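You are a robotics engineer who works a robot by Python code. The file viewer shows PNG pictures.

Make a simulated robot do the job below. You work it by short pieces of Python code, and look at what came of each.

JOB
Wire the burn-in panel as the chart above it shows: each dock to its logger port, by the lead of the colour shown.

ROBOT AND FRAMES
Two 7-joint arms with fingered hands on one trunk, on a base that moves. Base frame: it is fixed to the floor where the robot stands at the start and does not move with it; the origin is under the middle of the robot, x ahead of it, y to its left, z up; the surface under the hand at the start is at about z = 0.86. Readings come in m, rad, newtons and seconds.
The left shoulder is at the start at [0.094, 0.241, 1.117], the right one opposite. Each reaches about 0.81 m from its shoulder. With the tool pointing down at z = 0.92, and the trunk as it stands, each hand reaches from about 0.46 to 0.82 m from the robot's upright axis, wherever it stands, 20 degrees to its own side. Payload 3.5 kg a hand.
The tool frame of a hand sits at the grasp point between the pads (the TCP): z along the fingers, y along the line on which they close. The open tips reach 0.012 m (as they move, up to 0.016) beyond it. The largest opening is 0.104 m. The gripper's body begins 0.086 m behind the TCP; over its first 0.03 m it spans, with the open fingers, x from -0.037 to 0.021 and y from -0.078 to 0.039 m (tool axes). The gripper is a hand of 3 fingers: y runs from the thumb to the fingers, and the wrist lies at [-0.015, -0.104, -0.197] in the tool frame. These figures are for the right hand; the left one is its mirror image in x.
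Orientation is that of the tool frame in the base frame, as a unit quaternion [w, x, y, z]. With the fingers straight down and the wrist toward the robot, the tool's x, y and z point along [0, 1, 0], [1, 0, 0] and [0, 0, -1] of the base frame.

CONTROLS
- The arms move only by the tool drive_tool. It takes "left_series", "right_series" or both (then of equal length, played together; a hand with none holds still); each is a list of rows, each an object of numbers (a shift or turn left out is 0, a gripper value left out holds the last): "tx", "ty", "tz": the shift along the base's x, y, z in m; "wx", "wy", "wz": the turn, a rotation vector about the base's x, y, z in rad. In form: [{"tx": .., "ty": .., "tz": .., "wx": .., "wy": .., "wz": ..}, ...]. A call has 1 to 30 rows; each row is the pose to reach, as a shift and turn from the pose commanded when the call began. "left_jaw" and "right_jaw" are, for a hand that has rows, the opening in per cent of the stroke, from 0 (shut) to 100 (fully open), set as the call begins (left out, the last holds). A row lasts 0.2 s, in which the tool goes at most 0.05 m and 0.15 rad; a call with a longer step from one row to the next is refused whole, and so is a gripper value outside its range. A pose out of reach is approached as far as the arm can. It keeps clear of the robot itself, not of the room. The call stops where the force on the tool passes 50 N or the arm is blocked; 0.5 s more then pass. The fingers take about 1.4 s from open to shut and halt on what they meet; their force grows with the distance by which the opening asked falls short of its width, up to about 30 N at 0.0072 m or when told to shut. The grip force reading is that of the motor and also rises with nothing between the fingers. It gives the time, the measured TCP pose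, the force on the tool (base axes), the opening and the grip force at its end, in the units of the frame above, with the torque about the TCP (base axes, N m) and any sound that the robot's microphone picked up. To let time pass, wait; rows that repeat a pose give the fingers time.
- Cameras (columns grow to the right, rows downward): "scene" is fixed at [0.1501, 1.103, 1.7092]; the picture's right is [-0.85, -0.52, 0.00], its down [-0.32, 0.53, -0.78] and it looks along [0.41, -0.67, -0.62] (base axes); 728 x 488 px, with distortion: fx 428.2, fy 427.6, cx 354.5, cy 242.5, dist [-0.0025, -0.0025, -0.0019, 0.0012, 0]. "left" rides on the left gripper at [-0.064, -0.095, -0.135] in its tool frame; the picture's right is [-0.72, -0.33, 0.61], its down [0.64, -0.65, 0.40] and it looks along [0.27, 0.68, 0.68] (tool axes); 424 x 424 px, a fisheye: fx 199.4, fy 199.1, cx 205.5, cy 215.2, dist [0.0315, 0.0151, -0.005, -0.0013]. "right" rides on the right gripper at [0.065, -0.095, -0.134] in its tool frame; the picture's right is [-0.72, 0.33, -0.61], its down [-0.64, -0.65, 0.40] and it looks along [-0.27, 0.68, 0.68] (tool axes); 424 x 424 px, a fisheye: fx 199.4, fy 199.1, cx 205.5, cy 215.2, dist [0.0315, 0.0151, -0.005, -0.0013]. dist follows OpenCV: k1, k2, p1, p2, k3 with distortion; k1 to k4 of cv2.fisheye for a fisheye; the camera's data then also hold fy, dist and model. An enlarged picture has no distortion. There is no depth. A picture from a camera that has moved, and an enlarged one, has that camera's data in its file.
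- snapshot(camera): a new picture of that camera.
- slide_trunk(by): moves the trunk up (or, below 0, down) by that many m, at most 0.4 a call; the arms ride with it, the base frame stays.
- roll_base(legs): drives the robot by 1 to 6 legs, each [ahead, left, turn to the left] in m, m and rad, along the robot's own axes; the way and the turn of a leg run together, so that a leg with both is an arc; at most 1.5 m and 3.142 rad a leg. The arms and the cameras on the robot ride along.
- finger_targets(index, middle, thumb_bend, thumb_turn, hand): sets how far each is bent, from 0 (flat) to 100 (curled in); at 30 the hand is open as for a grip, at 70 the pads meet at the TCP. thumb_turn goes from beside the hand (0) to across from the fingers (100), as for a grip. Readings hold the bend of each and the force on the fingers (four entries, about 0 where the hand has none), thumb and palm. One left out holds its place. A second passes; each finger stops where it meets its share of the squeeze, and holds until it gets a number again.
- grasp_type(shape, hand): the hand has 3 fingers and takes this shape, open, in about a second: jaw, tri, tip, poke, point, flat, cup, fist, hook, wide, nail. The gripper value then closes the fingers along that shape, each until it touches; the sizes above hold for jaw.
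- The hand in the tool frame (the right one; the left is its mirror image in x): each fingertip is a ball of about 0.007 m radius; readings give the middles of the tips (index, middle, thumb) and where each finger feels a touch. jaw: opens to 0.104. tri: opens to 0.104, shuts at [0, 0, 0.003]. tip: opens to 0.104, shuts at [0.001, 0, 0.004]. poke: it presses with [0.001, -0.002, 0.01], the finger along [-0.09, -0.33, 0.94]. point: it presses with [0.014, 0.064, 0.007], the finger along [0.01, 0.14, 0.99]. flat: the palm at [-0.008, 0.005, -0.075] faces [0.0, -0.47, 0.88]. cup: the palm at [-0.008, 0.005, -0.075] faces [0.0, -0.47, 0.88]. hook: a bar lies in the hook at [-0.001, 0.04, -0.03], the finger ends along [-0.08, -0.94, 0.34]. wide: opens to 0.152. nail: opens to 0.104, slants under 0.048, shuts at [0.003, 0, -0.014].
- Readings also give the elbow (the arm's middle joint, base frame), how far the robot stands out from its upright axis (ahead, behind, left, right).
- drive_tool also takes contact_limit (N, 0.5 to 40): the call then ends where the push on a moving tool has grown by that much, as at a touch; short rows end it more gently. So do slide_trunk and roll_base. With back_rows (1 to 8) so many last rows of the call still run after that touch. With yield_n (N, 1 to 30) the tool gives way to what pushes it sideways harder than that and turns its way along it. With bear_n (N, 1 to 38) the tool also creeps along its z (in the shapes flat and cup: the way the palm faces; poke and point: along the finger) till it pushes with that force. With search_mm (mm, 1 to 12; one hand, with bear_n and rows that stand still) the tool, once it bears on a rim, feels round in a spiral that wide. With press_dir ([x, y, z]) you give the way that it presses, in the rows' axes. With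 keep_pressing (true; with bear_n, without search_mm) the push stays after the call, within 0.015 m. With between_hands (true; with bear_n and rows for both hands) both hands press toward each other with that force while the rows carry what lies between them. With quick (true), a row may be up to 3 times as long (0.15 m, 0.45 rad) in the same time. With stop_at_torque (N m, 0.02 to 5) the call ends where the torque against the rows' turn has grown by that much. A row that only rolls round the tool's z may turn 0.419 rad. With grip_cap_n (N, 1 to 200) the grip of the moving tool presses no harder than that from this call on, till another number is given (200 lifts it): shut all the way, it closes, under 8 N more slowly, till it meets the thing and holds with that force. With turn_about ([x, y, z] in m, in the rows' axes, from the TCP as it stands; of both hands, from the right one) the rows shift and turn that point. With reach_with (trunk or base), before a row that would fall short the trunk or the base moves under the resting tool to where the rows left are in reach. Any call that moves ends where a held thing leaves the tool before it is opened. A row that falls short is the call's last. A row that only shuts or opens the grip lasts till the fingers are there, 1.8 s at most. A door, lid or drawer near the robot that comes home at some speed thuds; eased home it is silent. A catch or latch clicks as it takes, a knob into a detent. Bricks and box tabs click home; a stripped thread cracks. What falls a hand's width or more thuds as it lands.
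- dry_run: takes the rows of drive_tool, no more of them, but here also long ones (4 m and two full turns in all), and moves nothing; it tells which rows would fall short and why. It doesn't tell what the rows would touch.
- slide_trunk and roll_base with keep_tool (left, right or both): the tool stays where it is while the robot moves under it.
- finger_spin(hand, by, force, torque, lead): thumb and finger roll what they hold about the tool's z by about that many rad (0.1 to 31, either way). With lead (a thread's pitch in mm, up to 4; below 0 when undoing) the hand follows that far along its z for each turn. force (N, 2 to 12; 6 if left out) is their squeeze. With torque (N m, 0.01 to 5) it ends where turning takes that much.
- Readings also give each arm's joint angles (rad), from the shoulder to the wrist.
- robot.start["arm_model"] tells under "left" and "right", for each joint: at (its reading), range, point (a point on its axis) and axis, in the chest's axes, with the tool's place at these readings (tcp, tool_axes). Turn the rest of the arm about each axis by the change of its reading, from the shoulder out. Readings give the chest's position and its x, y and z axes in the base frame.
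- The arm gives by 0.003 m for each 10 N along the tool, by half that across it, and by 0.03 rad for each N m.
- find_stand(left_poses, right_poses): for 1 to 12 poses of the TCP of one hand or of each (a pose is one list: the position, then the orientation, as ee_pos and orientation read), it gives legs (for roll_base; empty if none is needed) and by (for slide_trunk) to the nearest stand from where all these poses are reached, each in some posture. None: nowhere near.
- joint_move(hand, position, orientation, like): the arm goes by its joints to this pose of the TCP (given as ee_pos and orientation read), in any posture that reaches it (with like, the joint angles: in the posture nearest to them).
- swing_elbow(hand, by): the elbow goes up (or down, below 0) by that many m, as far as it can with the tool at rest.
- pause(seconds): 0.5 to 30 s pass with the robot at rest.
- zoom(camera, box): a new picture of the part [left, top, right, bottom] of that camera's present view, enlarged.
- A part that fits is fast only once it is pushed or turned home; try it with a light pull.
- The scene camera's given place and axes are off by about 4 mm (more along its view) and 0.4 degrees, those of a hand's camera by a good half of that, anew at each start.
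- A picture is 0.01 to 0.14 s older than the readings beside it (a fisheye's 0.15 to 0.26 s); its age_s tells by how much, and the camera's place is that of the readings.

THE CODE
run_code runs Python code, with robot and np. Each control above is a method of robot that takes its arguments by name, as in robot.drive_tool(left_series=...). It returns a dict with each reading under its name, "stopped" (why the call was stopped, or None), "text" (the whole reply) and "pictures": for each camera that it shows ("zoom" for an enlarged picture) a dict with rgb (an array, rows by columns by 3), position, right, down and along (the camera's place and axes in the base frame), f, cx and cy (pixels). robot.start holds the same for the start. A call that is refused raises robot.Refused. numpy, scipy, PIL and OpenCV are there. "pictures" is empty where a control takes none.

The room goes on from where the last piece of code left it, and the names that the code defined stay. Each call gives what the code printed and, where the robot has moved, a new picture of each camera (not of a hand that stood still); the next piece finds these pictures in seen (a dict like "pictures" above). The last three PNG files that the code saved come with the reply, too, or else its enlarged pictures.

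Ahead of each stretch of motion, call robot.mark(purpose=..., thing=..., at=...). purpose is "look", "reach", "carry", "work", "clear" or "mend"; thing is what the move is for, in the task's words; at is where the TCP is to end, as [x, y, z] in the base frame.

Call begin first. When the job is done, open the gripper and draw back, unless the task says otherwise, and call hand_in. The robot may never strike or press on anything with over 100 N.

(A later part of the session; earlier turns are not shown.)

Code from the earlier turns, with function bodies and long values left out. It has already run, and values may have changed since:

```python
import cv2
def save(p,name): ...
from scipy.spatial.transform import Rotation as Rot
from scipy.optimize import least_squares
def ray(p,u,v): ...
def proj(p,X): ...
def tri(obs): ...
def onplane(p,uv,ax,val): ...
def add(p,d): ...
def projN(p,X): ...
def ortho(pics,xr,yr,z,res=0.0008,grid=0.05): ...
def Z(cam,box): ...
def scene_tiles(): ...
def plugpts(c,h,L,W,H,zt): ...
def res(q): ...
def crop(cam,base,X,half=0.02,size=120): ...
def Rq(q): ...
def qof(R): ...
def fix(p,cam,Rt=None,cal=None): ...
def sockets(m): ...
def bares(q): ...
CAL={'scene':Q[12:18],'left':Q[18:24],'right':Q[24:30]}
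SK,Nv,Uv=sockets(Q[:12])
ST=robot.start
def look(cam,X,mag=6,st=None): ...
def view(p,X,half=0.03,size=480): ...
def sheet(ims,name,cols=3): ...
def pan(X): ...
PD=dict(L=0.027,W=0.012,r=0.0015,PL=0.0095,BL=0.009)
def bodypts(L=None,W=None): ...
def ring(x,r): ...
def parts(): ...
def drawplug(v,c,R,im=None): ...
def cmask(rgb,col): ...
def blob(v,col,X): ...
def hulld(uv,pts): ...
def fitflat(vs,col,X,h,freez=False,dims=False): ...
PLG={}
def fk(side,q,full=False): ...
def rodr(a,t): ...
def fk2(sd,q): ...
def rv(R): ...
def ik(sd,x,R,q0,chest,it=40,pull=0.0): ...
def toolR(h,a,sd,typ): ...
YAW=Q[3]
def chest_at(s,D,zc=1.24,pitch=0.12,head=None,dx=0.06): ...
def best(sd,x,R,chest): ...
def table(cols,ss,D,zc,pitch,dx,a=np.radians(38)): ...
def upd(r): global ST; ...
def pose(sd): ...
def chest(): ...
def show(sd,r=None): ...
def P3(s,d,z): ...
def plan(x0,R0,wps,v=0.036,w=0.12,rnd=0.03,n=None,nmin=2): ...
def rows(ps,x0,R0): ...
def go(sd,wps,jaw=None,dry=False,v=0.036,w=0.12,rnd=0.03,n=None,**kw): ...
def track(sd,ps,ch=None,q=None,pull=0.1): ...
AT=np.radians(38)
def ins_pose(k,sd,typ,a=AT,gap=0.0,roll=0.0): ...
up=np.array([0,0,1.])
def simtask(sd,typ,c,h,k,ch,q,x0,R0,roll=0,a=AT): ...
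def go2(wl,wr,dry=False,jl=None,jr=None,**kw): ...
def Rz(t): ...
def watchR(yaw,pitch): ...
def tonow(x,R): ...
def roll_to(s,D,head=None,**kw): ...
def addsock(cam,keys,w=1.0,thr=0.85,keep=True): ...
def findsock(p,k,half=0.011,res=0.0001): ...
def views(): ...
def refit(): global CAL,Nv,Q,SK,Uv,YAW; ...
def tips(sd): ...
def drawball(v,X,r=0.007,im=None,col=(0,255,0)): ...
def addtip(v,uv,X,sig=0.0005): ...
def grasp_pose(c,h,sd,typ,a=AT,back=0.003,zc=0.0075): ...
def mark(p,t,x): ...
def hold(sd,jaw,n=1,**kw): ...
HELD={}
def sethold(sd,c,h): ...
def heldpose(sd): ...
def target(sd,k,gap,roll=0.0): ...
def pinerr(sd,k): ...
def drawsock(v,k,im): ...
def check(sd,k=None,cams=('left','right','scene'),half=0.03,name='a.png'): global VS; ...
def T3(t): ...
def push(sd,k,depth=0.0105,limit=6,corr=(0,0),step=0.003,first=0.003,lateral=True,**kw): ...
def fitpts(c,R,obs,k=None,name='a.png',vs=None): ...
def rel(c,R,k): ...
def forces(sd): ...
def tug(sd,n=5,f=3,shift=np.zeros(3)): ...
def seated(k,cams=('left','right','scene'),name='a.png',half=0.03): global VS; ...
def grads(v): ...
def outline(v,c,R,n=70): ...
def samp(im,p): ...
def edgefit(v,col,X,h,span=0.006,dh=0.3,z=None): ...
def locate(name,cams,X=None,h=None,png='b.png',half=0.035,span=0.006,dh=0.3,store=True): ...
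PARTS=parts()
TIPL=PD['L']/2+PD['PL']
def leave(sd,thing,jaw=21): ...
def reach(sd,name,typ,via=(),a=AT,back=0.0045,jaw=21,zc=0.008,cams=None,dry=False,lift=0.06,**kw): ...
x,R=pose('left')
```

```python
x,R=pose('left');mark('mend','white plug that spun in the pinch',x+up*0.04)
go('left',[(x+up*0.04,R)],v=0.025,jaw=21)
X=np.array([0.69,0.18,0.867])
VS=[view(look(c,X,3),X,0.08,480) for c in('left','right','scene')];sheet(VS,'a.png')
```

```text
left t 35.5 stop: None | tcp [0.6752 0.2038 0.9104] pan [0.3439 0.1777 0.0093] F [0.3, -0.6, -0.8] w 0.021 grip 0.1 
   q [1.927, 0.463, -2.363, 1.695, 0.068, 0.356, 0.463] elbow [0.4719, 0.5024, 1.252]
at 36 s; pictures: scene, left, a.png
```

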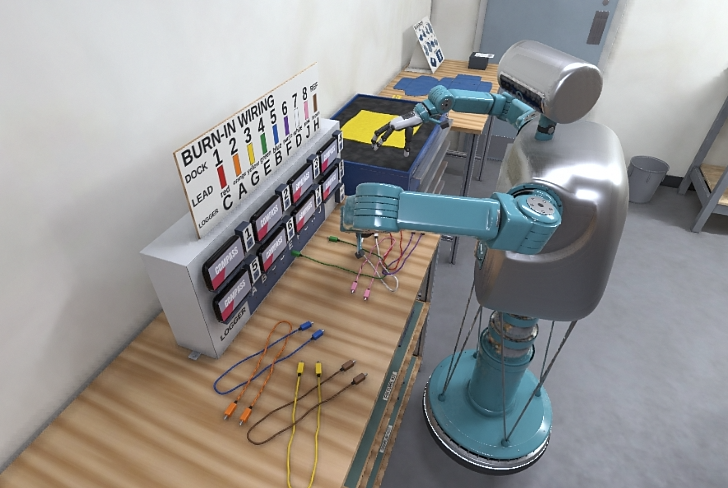

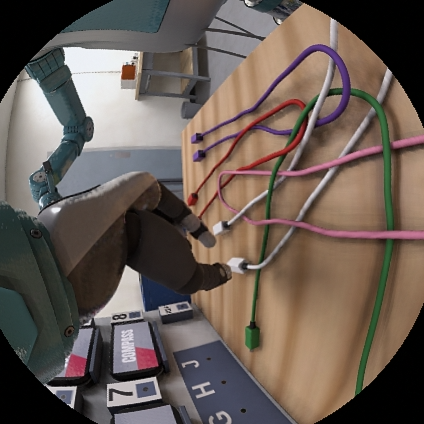

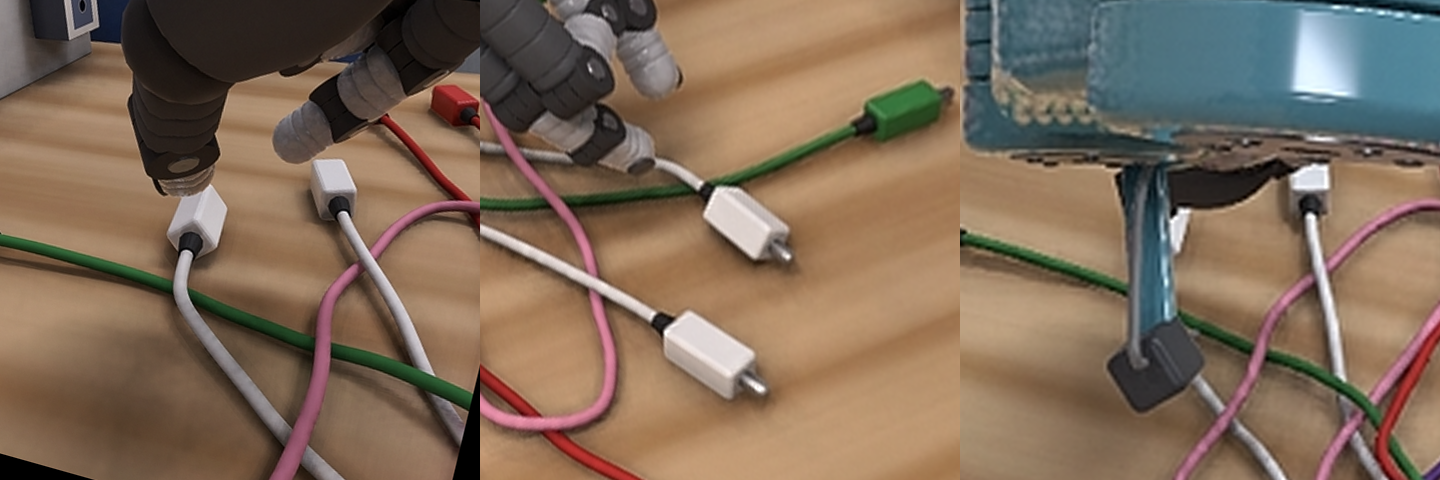

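```python
VC={}
def look(cam,X,mag=6,reg=True):
    r=robot.snapshot(camera=cam); base=r['pictures'][cam]
    uv=proj(base,X); h,w=base['rgb'].shape[:2]
    bw=w/mag/2; bh=h/mag/2
    l=np.clip(uv[0]-bw,0,w-2*bw); t=np.clip(uv[1]-bh,0,h-2*bh)
    p=Z(cam,(l,t,l+2*bw,t+2*bh))
    Rt=None if cam=='scene' else Rq(ST[cam+'_orientation']).as_matrix()
    e=CAL[cam]+(VC[cam][1] if reg and cam in VC and VC[cam][0]==ST['t'] else 0)
    q=fix(p,cam,Rt,{cam:e}); q['raw']={a:b for a,b in p.items() if a!='rgb'}; q['Rt']=Rt; q['cam']=cam
    return q
def register(cam,keys):
    ob=[]
    for k in keys:
        p=look(cam,SK[k],reg=False);o=findsock(p,k,half=0.014)
        if o and o[0]>0.85: ob.append((p,k,proj(p,o[1])))
    if not ob: print('  register',cam,'none');return
    f=lambda e:np.r_[np.concatenate([(proj(fix(p['raw'],cam,p['Rt'],{cam:CAL[cam]+e}),SK[k])-uv)/p['f']/0.0007 for p,k,uv in ob]),e[:3]/0.0015,e[3:]/0.003]
    s=least_squares(f,np.zeros(6),x_scale=0.001,loss='soft_l1');VC[cam]=(ST['t'],s.x);Rt=ob[0][0]['Rt']
    print('  register',cam,[k for _,k,_ in ob],'shift mm',(Rt@s.x[:3]*1e3).round(1),'turn mrad',(Rt@s.x[3:]*1e3).round(1),'worst %.1f'%np.abs(s.fun[:-6]).max())
register('right','FGHJR87');register('left','GHJR7')
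Xw=tri([(VS[0],(334,188)),(VS[1],(230,355))]);print(Xw)
locate('white2',('right','left'),X=Xw[0],h=-0.7);
```

```text
register right ['F', 'G', 'H', 'J', 'R', '8', '7'] shift mm [2.6 1.1 0.2] turn mrad [-2.2 -1.9 -0.9] worst 0.4
  register left ['G', 'H', 'J', 'R', '7'] shift mm [-0.9 -0.3 -1.8] turn mrad [-1.8  1.2 -0.5] worst 0.6
(array([0.673 , 0.1324, 0.8686]), array([0.0021, 0.0021]))
   white2 right [0.6745 0.1333 0.867 ] -59.6 deg, err 0.04, edges 1.00
   white2 left [0.6752 0.1308 0.867 ] -59.3 deg, err 0.10, edges 0.95
at 36 s; pictures: b.png
```

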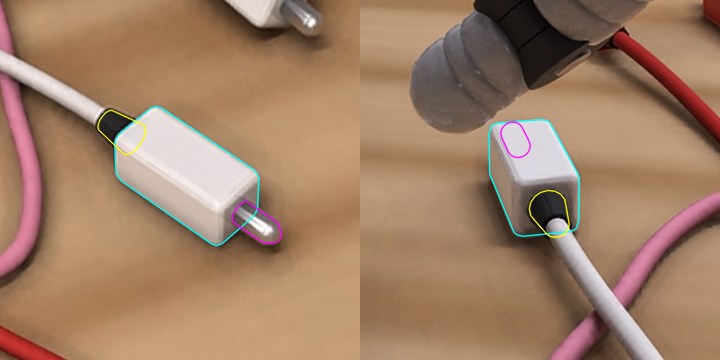

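```python
reach('left','white2','N',back=0.002,zc=0.009,lift=0.03,cams=('left','right'))
```

```text
left t 38.0 stop: None | tcp [0.6704 0.1361 0.876 ] pan [ 0.4097  0.1942 -0.0251] F [-0.8, 0.3, 0.1] w 0.021 grip 0.0 
   q [1.639, 0.199, -2.117, 1.15, -0.311, 0.97, 0.424] elbow [0.5074, 0.426, 1.1757]
   off [-1.1635 -0.2784  3.4611] tips z [0.8728 0.8729] [0.0, 0.1, 0.1, 0.0, 0.1, 0.1]
at 38 s; pictures: scene, left, a.png
```

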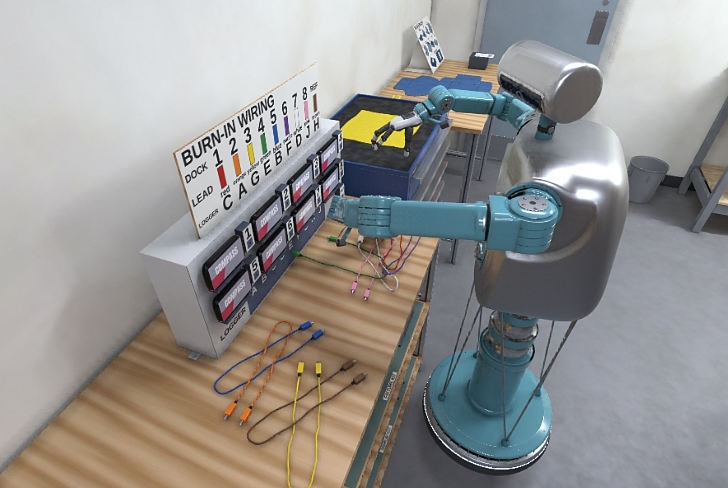

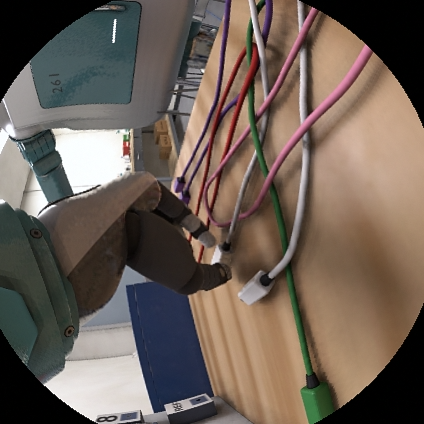

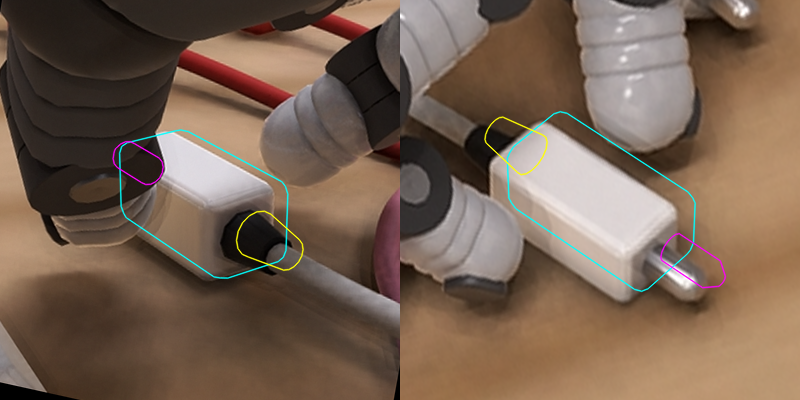

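```python
x,R=pose('left');d=-R[:,1]*0.001-up*0.004
upd(robot.drive_tool(left_series=[T3(d*0.6),T3(d)],contact_limit=2.5));show('left');print(tips('left')[[0,2],2])
hold('left',0,grip_cap_n=10)
sethold('left',*PLG['white2'])
register('right','FGHJR87')
check('left',None,('left','right'))
```

```text
left t 39.3 stop: stopped in row 2 (left hand): the force on the tool changed by as much as was asked; the commanded pose now lies on the row's line, as far along as the tool got | tcp [0.6705 0.1363 0.8707] pan [ 0.4095  0.1941 -0.0304] F [0.2, -0.5, 0.0] w 0.024 grip 0.1 
   q [1.628, 0.195, -2.117, 1.138, -0.312, 0.974, 0.417] elbow [0.5072, 0.429, 1.1755]
[0.869  0.8676]
left t 40.2 stop: None | tcp [0.6716 0.1357 0.8724] pan [ 0.4103  0.1931 -0.0287] F [-0.5, -0.2, 2.2] w 0.0064 grip 7.6 
   q [1.63, 0.197, -2.117, 1.14, -0.312, 0.974, 0.417] elbow [0.5067, 0.4222, 1.1743]
   fingers [3.3, 0.0, 0.0, 0.1, 1.6, 0.0] [[-0.0008, 0.0114, 0.0052], [0.0088, -0.0029, -0.0472], [-0.0006, -0.0133, 0.0021]]
held at [-0.0006 -0.0009  0.0064]
  register right ['F', 'G', 'H', 'J', 'R', '8', '7'] shift mm [2.9 1.4 0.2] turn mrad [-2.8 -1.6 -1.1] worst 0.5
at 40 s; pictures: scene, left, a.png
```

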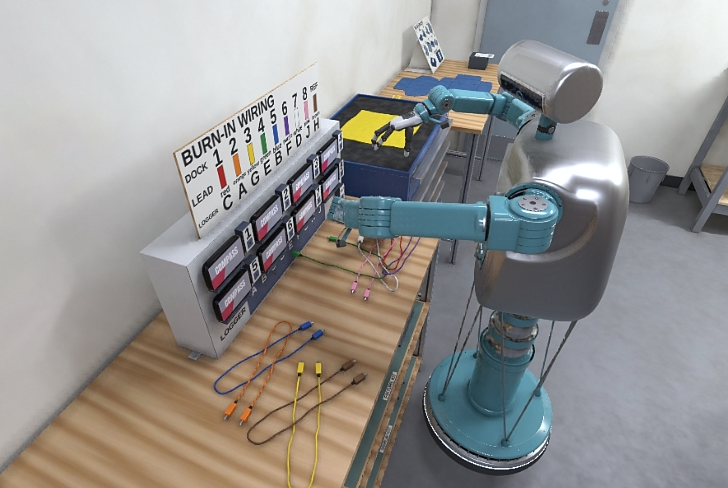

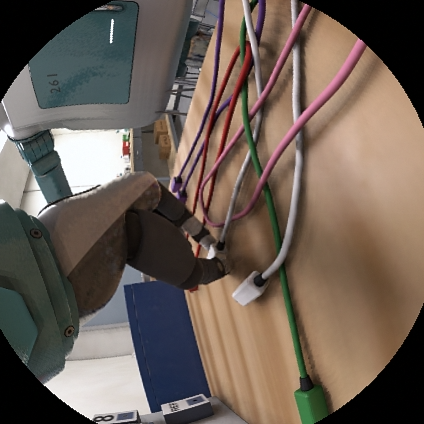

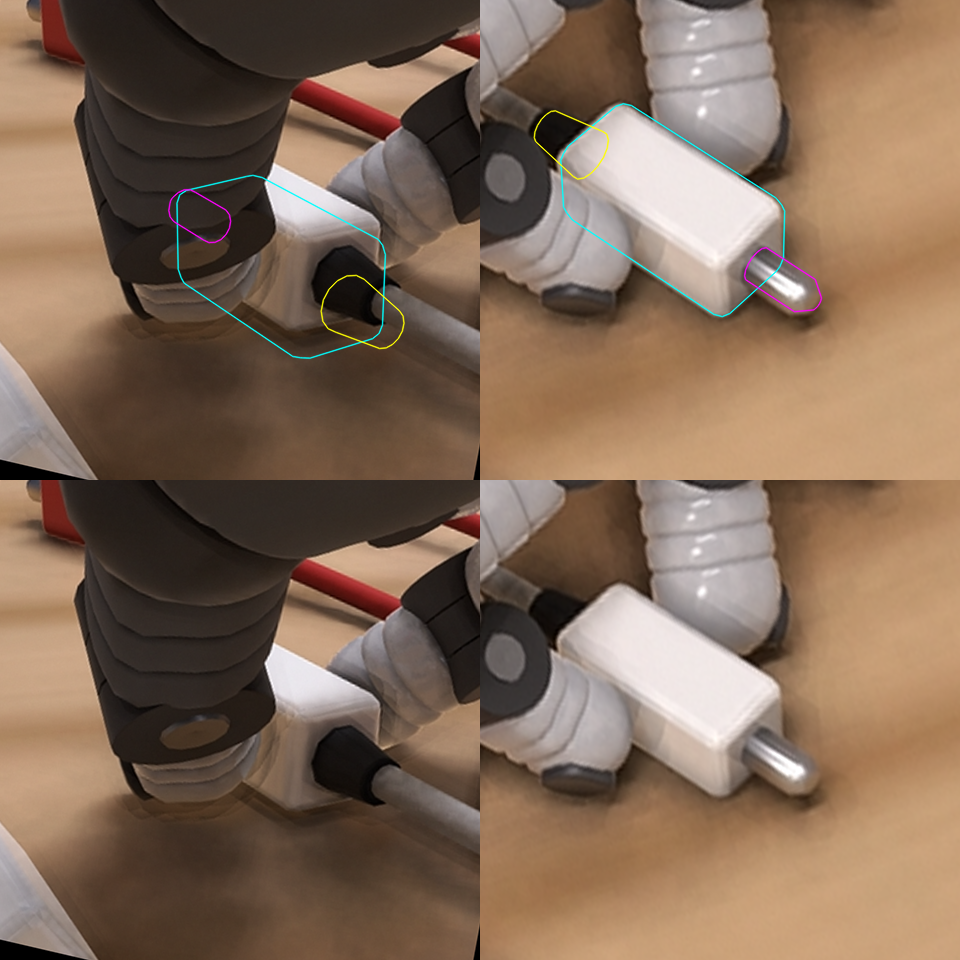

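```python
def shiftheld(sd,d):
    x,R=pose(sd);HELD[sd]=(HELD[sd][0]+R.T@np.array(d),HELD[sd][1])
shiftheld('left',up*0.0025)
def target(sd,k,gap,roll=0.0,yaw=0.0):
    ct,Rp=HELD[sd];Rpl=Rz(yaw)@Rot.from_rotvec(Nv*roll).as_matrix()@Rz(YAW);R=Rpl@Rp.T
    return SK[k]-Nv*gap-Rpl[:,0]*TIPL-R@ct,R
def boost(im): return (255*(im/255.)**0.6).astype(np.uint8)
def check(sd,k=None,cams=('left','right','scene'),half=0.026,name='a.png',size=480):
    global VS
    c,R=heldpose(sd);X=c+R[:,0]*0.007
    VS=[view(look(cm,X),X,half,size) for cm in cams];ims=[]
    for v in VS:
        im=boost(v['rgb']);o=drawplug(v,c,R,im.copy())
        if k: o=drawsock(v,k,o)
        ims.append(cv2.addWeighted(im,0.45,o,0.55,0))
    if k: pinerr(sd,k)
    sheet(ims,name,len(cams))
def carry(sd,k,col,via,roll=0,yaw=0,gap=0.007,dry=False,v=0.03,**kw):
    xi,Ri=target(sd,k,gap,roll,yaw);x0,R0=pose(sd)
    W=[(p,R0 if f==0 else (Rot.from_rotvec(rv(Ri@R0.T)*f).as_matrix()@R0)) for p,f in via]+[(xi-Nv*0.022+up*0.003,Ri),(xi-Nv*0.002,Ri)]
    ps=plan(x0,R0,W,v=v,rnd=0.03)+[(xi,Ri)]
    if dry: print(len(ps),robot.dry_run(**{sd+'_series':rows(ps,x0,R0)})['text']);track(sd,ps);return
    mark('carry','%s lead to %s'%(col,('dock '+k.replace('R','REF')) if k in '12345678R' else 'logger port '+k),target(sd,k,-PD['PL'],roll,yaw)[0])
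    upd(robot.drive_tool(**{sd+'_series':rows(ps,x0,R0)},**kw));show(sd);forces(sd)
x,R=pose('left')
via=[(x+up*0.05,0),(P3(0.24,0.12,0.94),0.75),(P3(0.155,0.08,0.925),1)]
carry('left','D','white',via,yaw=-0.05)
register('right','FGHJR87');register('left','ABC65')
check('left','D')
```

```text
left t 43.9 stop: None | tcp [0.7826 0.4212 0.9042] pan [0.1486 0.0338 0.0031] F [-0.2, -1.2, -0.3] w 0.0093 grip 4.7 
   q [1.777, 0.726, -2.225, 1.314, -0.215, 0.377, 0.853] elbow [0.4269, 0.5583, 1.2082]
   force right 1.1 out 0.4 up -0.3 [4.1, 0.0, 0.1, 0.0, 4.1, 0.0] [-0.0004, 0.0112, 0.0038] [-0.0006, -0.0133, 0.0021]
  register right ['F', 'G', 'H', 'J', 'R', '8', '7'] shift mm [2.6 1.1 0.1] turn mrad [-2.7 -2.1 -1.2] worst 0.4
  register left ['A', 'B', 'C'] shift mm [-2.1 -0.5 -1.1] turn mrad [0.1 0.7 0.6] worst 0.4
   pin tip: right -1.0, gap 6.8, up 0.2 mm; axis right 2.9 up -0.0 deg
at 44 s; pictures: scene, left, a.png
```

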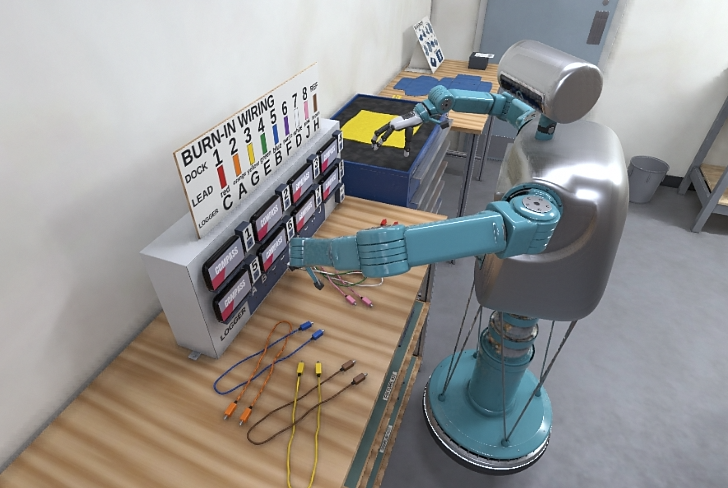

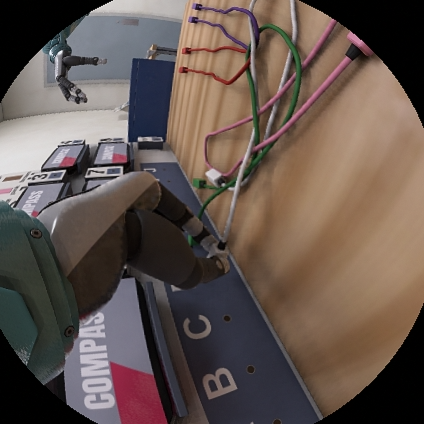

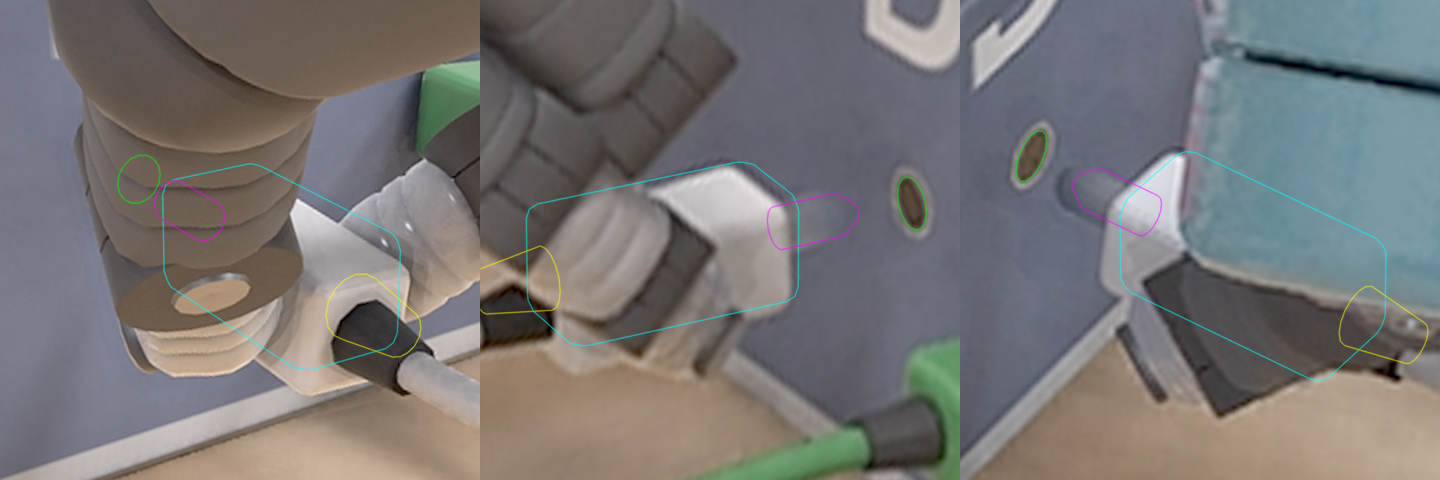

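```python
hL=PD['L']/2;hW=PD['W']/2-0.0007
FE={'tip':(hL+PD['PL']-0.0003,0,0),'boot':(-hL-PD['BL'],0,0)}
for a_,sa in(('f',1),('b',-1)):
    for b_,sb in(('l',1),('r',-1)):
        for c_,sc_ in(('u',1),('d',-1)): FE[a_+b_+c_]=(sa*(hL-0.0007),sb*hW,sc_*hW)
def refine6(col,c,R,vs=None,w0=1.5,sig=(0.003,0.15)):
    "edge fit of the held plug; only outline points with the plug's colour inside count"
    vs=vs or VS;q=np.zeros(6+2*len(vs));P=lambda q:(c+q[:3],Rot.from_rotvec(q[3:6]).as_matrix()@R)
    Ms=[cv2.GaussianBlur(cmask(v['rgb'],col).astype(np.float32),(0,0),1.5) for v in vs]
    mms=[v['f']/np.linalg.norm(c-v['position'])*0.001 for v in vs]
    for w in(w0,w0*0.7,0.7):
        cc,RR=P(q);E=[]
        for v,M,mm in zip(vs,Ms,mms):
            im=cv2.GaussianBlur(grads(v),(0,0),0.2*mm);p,n=outline(v,cc,RR,110);t=np.linspace(-w,w,41)*mm
            Pp=p[:,None]+n[:,None]*t[None,:,None];gm=np.linalg.norm(samp(im,Pp+n[:,None]*0.3*mm)-samp(im,Pp-n[:,None]*0.3*mm),axis=-1)
            gate=samp(M,Pp-n[:,None]*0.9*mm)[...,0]*(1-samp(M,Pp+n[:,None]*0.7*mm)[...,0]);gm=gm*gate
            j=gm.argmax(1);ok=(j>0)&(j<40)&(gm.max(1)>3);E.append(Pp[np.arange(len(p)),j][ok])
        def f(q):
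            cc,RR=P(q);o=[]
            for i,(v,pts,mm) in enumerate(zip(vs,E,mms)):
                if len(pts): o+=list(hulld(projN(v,cc+PARTS[0]@RR.T)+q[6+2*i:8+2*i]*mm*1000,pts)/mm/0.35)
            return np.r_[o,q[:3]/sig[0],q[3:6]/sig[1],q[6:]/0.00015]
        s=least_squares(f,q,loss='cauchy',x_scale=[.001]*3+[.05]*3+[.001]*(2*len(vs)));q=s.x
    print('   edge points',[len(e) for e in E],'view offsets',(q[6:]*1000).round(1))
    return P(q)+(E,)
def overlay(c,R,k=None,E=None,name='a.png'):
    ims=[]
    for i,v in enumerate(VS):
        im=boost(v['rgb']);o=drawplug(v,c,R,im.copy())
        if k:o=drawsock(v,k,o)
        if E is not None:
            for p in E[i]: cv2.circle(o,tuple(np.round(p).astype(int)),1,(255,0,0),-1)
        ims.append(cv2.addWeighted(im,0.45,o,0.55,0))
    sheet(ims,name,len(VS))
def setreal(sd,c,R):
    x,Rt=pose(sd);HELD[sd]=(Rt.T@(c-x),Rt.T@R);print('   held at',HELD[sd][0],'turned',np.degrees(rv(HELD[sd][1]@(toolR(0,AT,sd,'N').T).T)).round(1))
c,R=fitpts(*heldpose('left'),[(0,'bru',(409,266)),(0,'bld',(309,396)),(0,'boot',(417,372)),(1,'flu',(255,166)),(1,'frd',(311,312)),(1,'brd',(98,373)),(2,'tip',(98,186)),(2,'flu',(145,232)),(2,'fru',(218,150))]);rel(c,R,'D')
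c,R,E=refine6('white',c,R);rel(c,R,'D');overlay(c,R,'D',E)
```

```text
shift -0.00025785263614998754 -5.295000635355334e-05 -0.0021958734425631212 turn [-0.4101 -4.5207  4.4318] res [-1.7 -0.2 -0.4  0.5 -1.9 -1.7 -0.4  0.8  1.8 -3.2  2.7  0.1  3.1  2.7  4.3 -2.1 -0.1  3.6]
   tip: right -3.1, gap 6.8, up -0.2; middle right -2.4 up -2.0 mm; axis right -1.6 up 4.4 deg
   edge points [17, 20, 0] view offsets [-0. -0. -0.  0.  0.  0.]
   tip: right -1.8, gap 8.1, up 0.5; middle right -2.5 up -1.4 mm; axis right 1.7 up 4.6 deg
at 44 s; pictures: a.png
```

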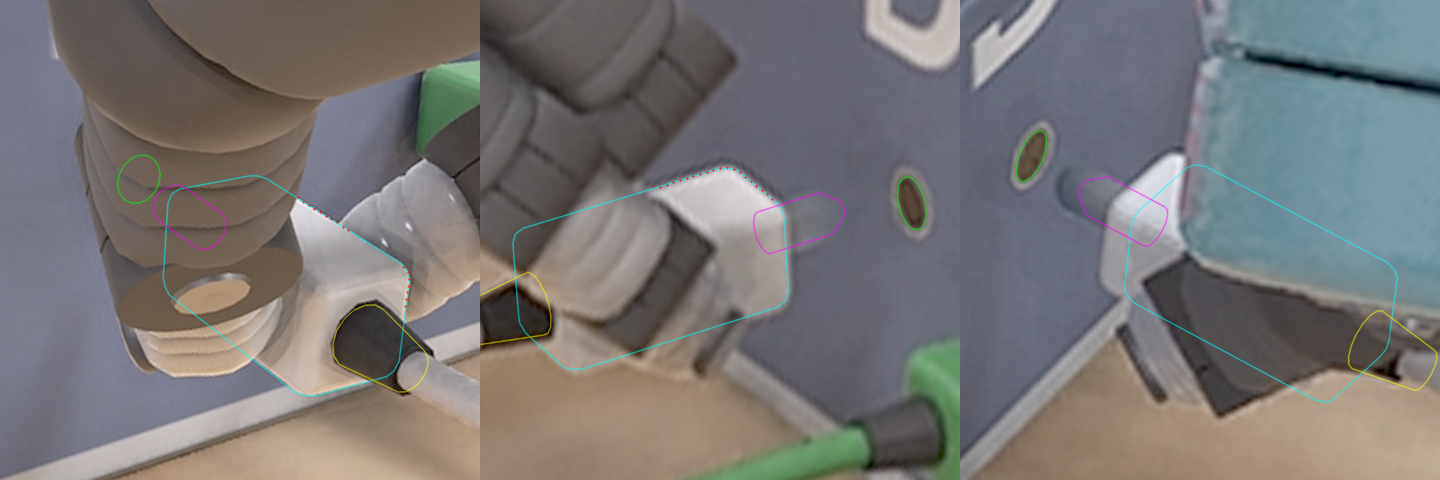

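```python
def stretch(im):
    h,w=im.shape[:2];m=im[h//4:3*h//4,w//4:3*w//4].reshape(-1,3).mean(1);lo,hi=np.percentile(m,[1,75])
    return np.clip((im.astype(float)-lo+8)/(max(hi-lo,25)+8)*170,0,255).astype(np.uint8)
def pinviews(sd,k,cams,png='b.png'):
    global VP
    c,R=heldpose(sd);X=c+R[:,0]*(TIPL-0.001)
    VP=[view(v['src'],X,0.012,400) for v in VS if v['src']['cam'] in cams]
    sheet([drawsock(v,k,stretch(v['rgb'])) for v in VP],png,3)
pinviews('left','D',('right','scene'))
```

```text
at 44 s; pictures: b.png
```

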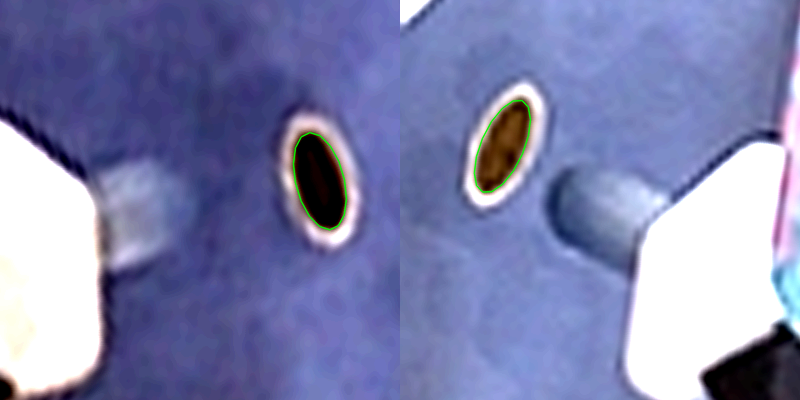

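```python
FE['ball']=(hL+PD['PL']-0.0025,0,0)
def fitpin(sd,k,balls,tail=(),png='a.png'):
    vs=list(VS)+list(VP);obs=[(len(VS)+i,'ball',uv) for i,uv in balls]*2+list(tail)
    c,R=heldpose(sd)
    def P(q): return c+q[:3],Rot.from_rotvec(q[3:6]).as_matrix()@R
    def r(q):
        cc,RR=P(q);o=[]
        for i,f,uv in obs:
            v=vs[i];o+=list((proj(v,cc+RR@FE[f])-uv)/v['f']*np.linalg.norm(cc-v['position'])/0.0005)
        return np.r_[o,q[:3]/0.002,q[3:]/0.15]
    s=least_squares(r,np.zeros(6),x_scale=0.001);cc,RR=P(s.x);print('   res',s.fun[:-6].round(1))
    rel(cc,RR,k);setreal(sd,cc,RR)
    if png: overlay(cc,RR,k,None,png)
fitpin('left','D',[(0,(155,207)),(1,(190,205))],[(0,'boot',(417,372))])
```

```text
res [ 1.6 -1.6  1.4  1.9  1.6 -1.6  1.4  1.9 -0.2 -0.3]
   tip: right -2.8, gap 6.6, up 0.6; middle right -1.6 up -2.2 mm; axis right -2.8 up 6.8 deg
   held at [-0.0001 -0.0004  0.0066] turned [ 3.8  6.9 -4.7]
at 44 s; pictures: a.png
```

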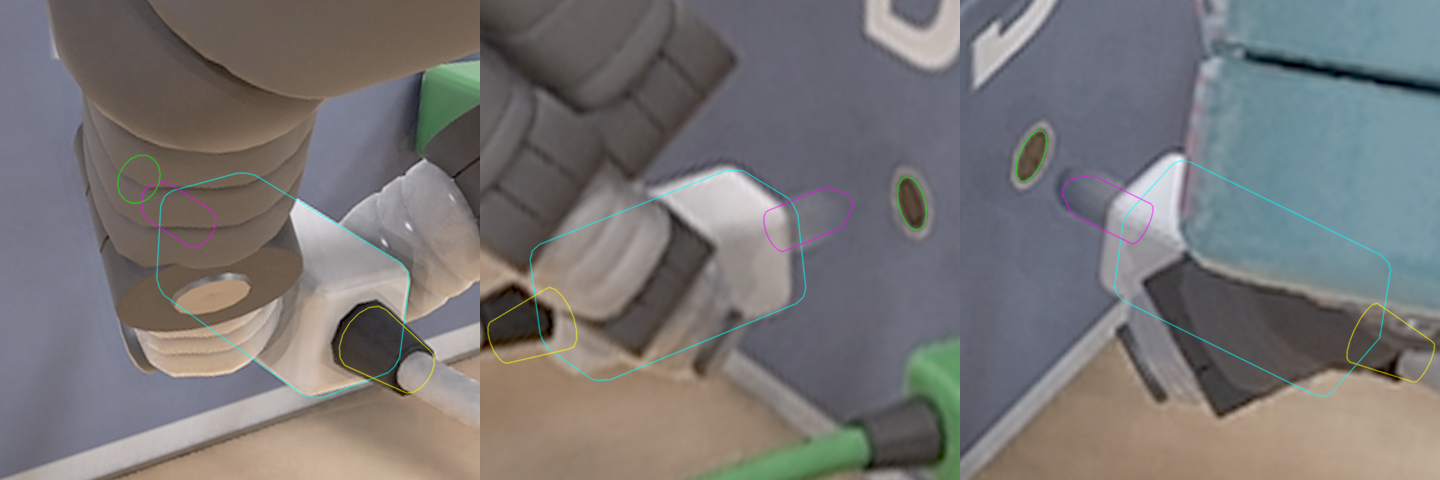

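```python
print(tri([(VP[0],(155,207)),(VP[1],(190,205))]),pan(tri([(VP[0],(155,207)),(VP[1],(190,205))])[0]))
T=tips('left');ims=[]
for cm in('left','right','scene'):
    X=SK['D']+Uv*0.015-Nv*0.02;v=view(look(cm,X,4 if cm=='left' else 6),X,0.05,480);im=boost(v['rgb'])
    im=drawplug(v,SK['E']-Nv*hL,Rz(YAW),im);im=drawball(v,T[0],im=im);im=drawball(v,T[2],im=im,col=(255,0,0));ims.append(im)
sheet(ims,'a.png')
```

```text
(array([0.8068, 0.4268, 0.9014]), array([0.0012, 0.0012])) [0.1474 0.009  0.0003]
at 44 s; pictures: a.png
```

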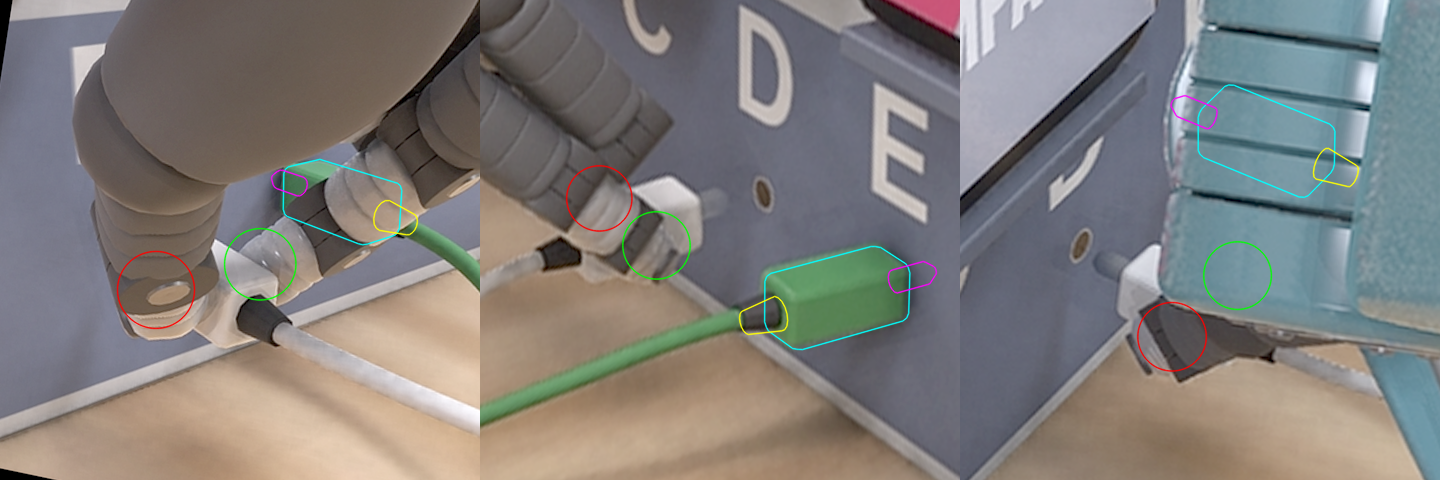

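```python
def aim(sd,k,gap,yaw=None,pitch=True,lat=(0,0),n=2,**kw):
    "turn the plug about its tip to the socket's axis and bring the tip to the gap"
    c,Rp=heldpose(sd);tip=c+Rp[:,0]*TIPL;x,R=pose(sd);a=Rp[:,0]
    want=Rz(yaw)@Nv if yaw is not None else np.array([a[0],a[1],0])/np.hypot(a[0],a[1])
    w=np.cross(a,want);w=w/max(np.linalg.norm(w),1e-9)*np.arccos(np.clip(a@want,-1,1));dR=Rot.from_rotvec(w).as_matrix()
    xn=SK[k]-Nv*gap+Uv*lat[0]+up*lat[1]+dR@(x-tip);n=max(n,int(np.ceil(np.linalg.norm(w)/0.1))+1)
    ps=[(x+(xn-x)*f,Rot.from_rotvec(w*f).as_matrix()@R) for f in np.sin(np.arange(1,n+1)/n*np.pi/2)]
    upd(robot.drive_tool(**{sd+'_series':rows(ps,x,R)},**kw));show(sd);forces(sd);pinerr(sd,k)
mark('carry','white lead to logger port D',pose('left')[0]+Nv*0.016)
aim('left','D',0.004,yaw=None,lat=(-0.001,0),grip_cap_n=20)
register('right','FGHJR87');register('left','ABC')
check('left','D');pinviews('left','D',('right','scene'))
```

```text
left t 44.7 stop: None | tcp [0.7874 0.419  0.9062] pan [0.1516 0.0295 0.0051] F [-0.2, 0.3, -0.3] w 0.01 grip 8.7 
   q [1.805, 0.646, -2.279, 1.19, -0.188, 0.525, 0.96] elbow [0.4409, 0.5444, 1.2178]
   force right -0.3 out 0.1 up -0.3 [8.4, 0.1, 0.0, 0.1, 8.4, 0.1] [-0.0004, 0.0112, 0.0038] [0.0001, -0.012, 0.0019]
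   pin tip: right 0.3, gap 2.7, up -0.5 mm; axis right -2.8 up 0.2 deg
  register right ['F', 'G', 'H', 'J', 'R', '8', '7'] shift mm [2.5 1.3 0.2] turn mrad [-2.5 -2.2 -0.8] worst 0.5
  register left ['B', 'C'] shift mm [ 0.7  2.8 -0.6] turn mrad [2.3 0.3 0.4] worst 0.5
   pin tip: right 0.3, gap 2.7, up -0.5 mm; axis right -2.8 up 0.2 deg
at 45 s; pictures: scene, left, a.png, b.png
```

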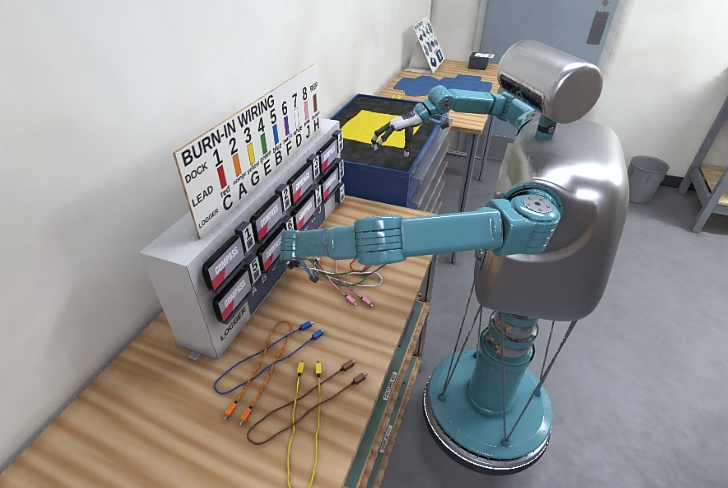

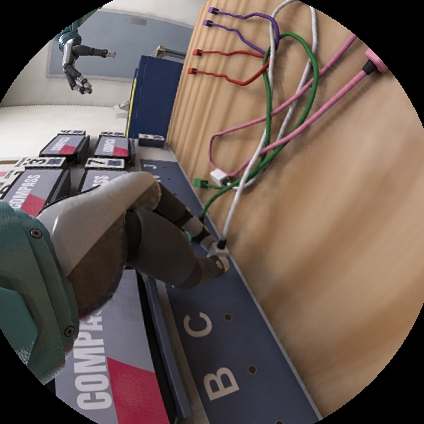

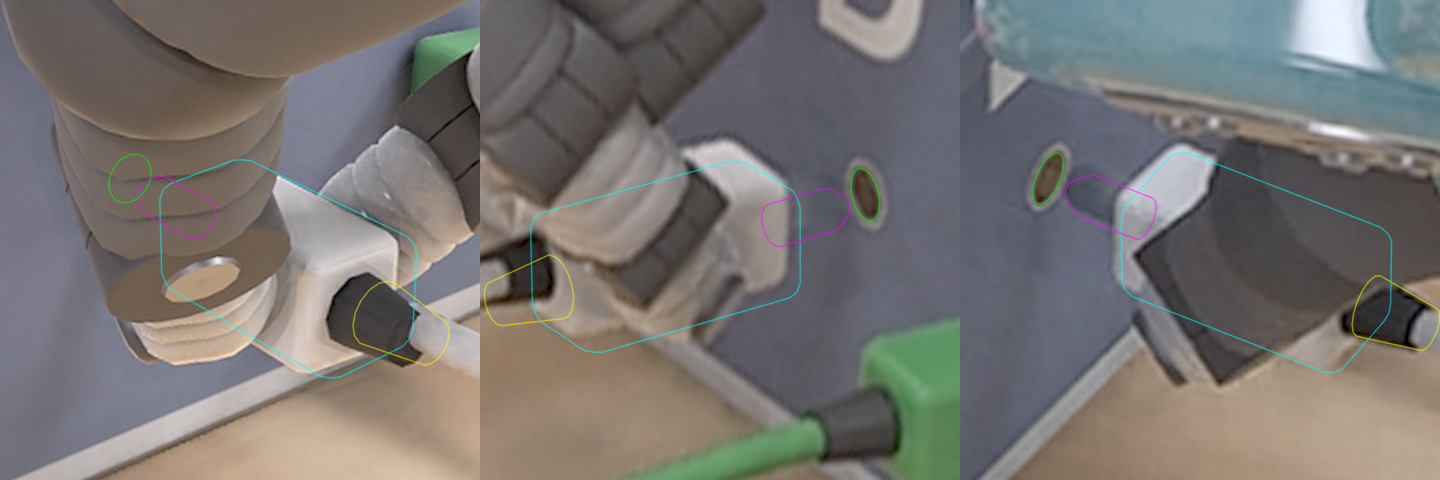

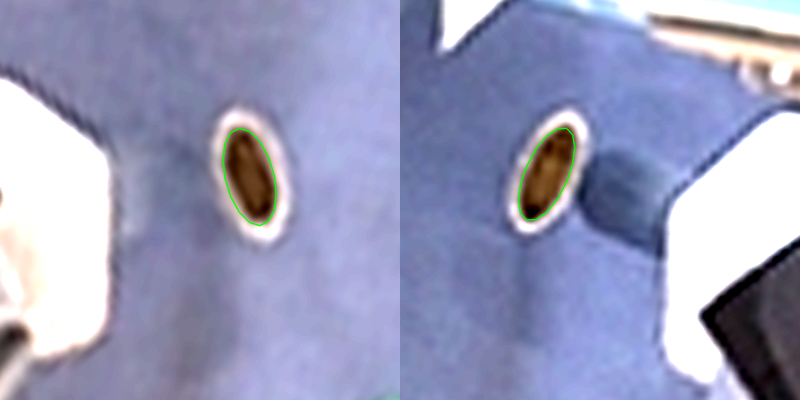

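```python
def enter(sd,k,col,right,upm,gap,depth=7.0,limit=5):
    "right, upm, gap: where the tip is now, in mm"
    lat=-(Uv*right+up*upm)/1000;tot=(gap+depth)/1000;d0=max(gap-2.5,0)/1000
    n=int(np.ceil((tot-d0)/0.003));ds=[d0]+list(d0+(tot-d0)*np.arange(1,n+1)/n);x0=pose(sd)[0]
    mark('work','press the %s plug into %s'%(col,k.replace('R','REF')),x0+lat+Nv*(gap/1000+PD['PL']))
    upd(robot.drive_tool(**{sd+'_series':[T3(lat+Nv*d) for d in ds]},contact_limit=limit));show(sd);forces(sd)
    d=(pose(sd)[0]-x0)@Nv*1000-gap;print('   depth by the arm %.1f mm'%d);return d
def press(sd,f=20,n=5,lat=np.zeros(3),cap=25,turn=0.0,k=None,**kw):
    x0=pose(sd)[0];rw=[{**T3(lat*min(1,(i+1)/2)),'wz':float(turn*min(1,(i+1)/3))} for i in range(n)]
    if turn: kw['turn_about']=[float(v) for v in SK[k]-x0]
    r=upd(robot.drive_tool(**{sd+'_series':rw},bear_n=f,press_dir=[float(v) for v in Nv],grip_cap_n=cap,**kw));show(sd);forces(sd)
    print('   went %.1f mm'%((pose(sd)[0]-x0)@Nv*1000));return 'heard' in r['text'] and 'snap' in r['text']
enter('left','D','white',-0.6,1.0,3.0)
register('right','GHJR8');check('left','D')
```

```text
left t 46.5 stop: stopped in row 5 (left hand): the force on the tool changed by as much as was asked; the commanded pose now lies on the row's line, as far along as the tool got | tcp [0.7935 0.4211 0.9051] pan [0.1506 0.0231 0.004 ] F [0.4, 2.3, 0.4] w 0.0083 grip 18.1 
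   q [1.787, 0.627, -2.265, 1.141, -0.183, 0.545, 0.956] elbow [0.4497, 0.5375, 1.2144]
   force right -2.2 out -0.8 up 0.4 [15.6, 0.1, 0.1, 0.0, 17.5, 0.0] [-0.0028, 0.011, 0.0046] [-0.0015, -0.0108, 0.0032]
   depth by the arm 3.4 mm
  register right ['G', 'H', 'J', 'R', '8'] shift mm [2.4 1.  0.1] turn mrad [-2.5 -2.5 -1.6] worst 0.7
   pin tip: right -0.8, gap -3.7, up -1.5 mm; axis right -2.9 up 0.5 deg
at 47 s; pictures: scene, left, a.png
```

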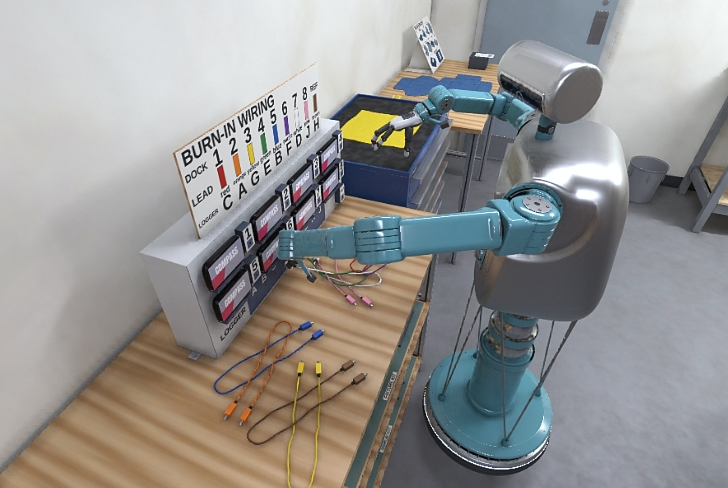

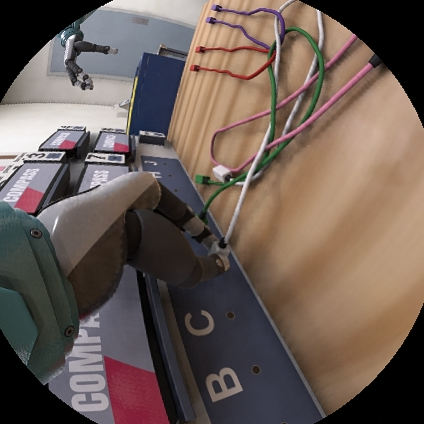

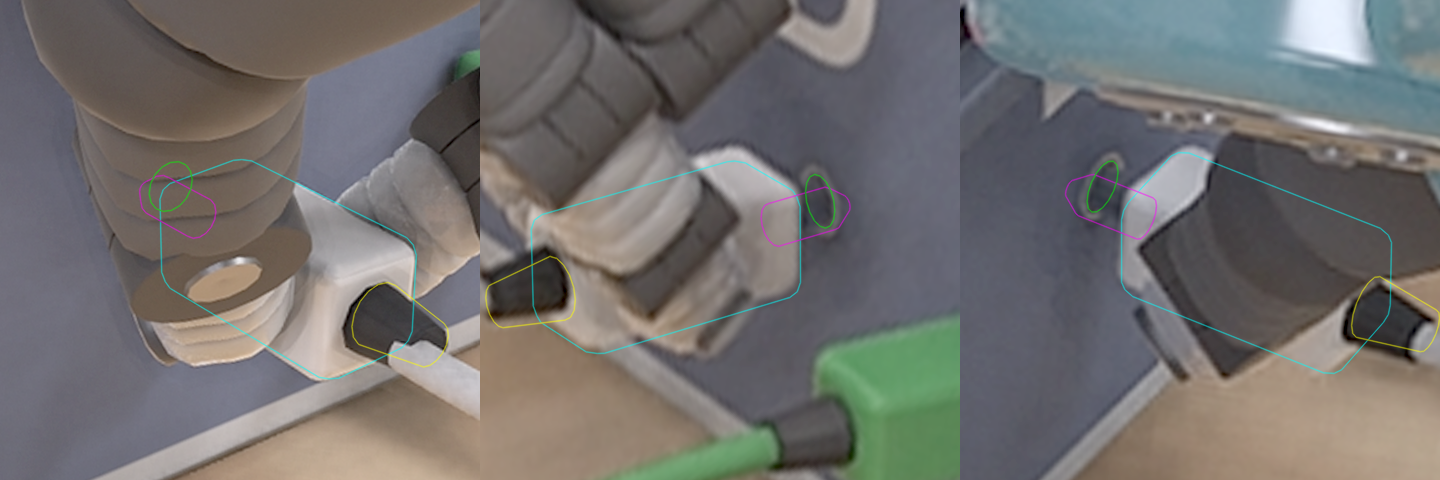

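```python
ok=press('left',20,n=6,turn=-0.07,k='D',lat=-Uv*0.0005);print(ok)
register('right','GHJR8');seated('D')
```

```text
left t 48.1 stop: None | tcp [0.8019 0.422  0.9055] pan [0.1512 0.0147 0.0044] F [-12.6, -2.3, 2.7] w 0.0075 grip 25.1 
   q [1.733, 0.572, -2.222, 0.976, -0.176, 0.705, 0.897] elbow [0.4566, 0.5271, 1.2003]
   ! heard: snap
   force right 0.1 out 12.8 up 2.7 [25.2, 0.1, 0.0, 0.0, 25.5, 0.0] [-0.001, 0.011, 0.004] [-0.0037, -0.01, 0.0024]
   went 8.4 mm
True
  register right ['G', 'H', 'J', 'R', '8'] shift mm [1.8 0.7 0.3] turn mrad [-0.7 -1.5 -2.7] worst 0.3
at 48 s; pictures: scene, left, a.png
```

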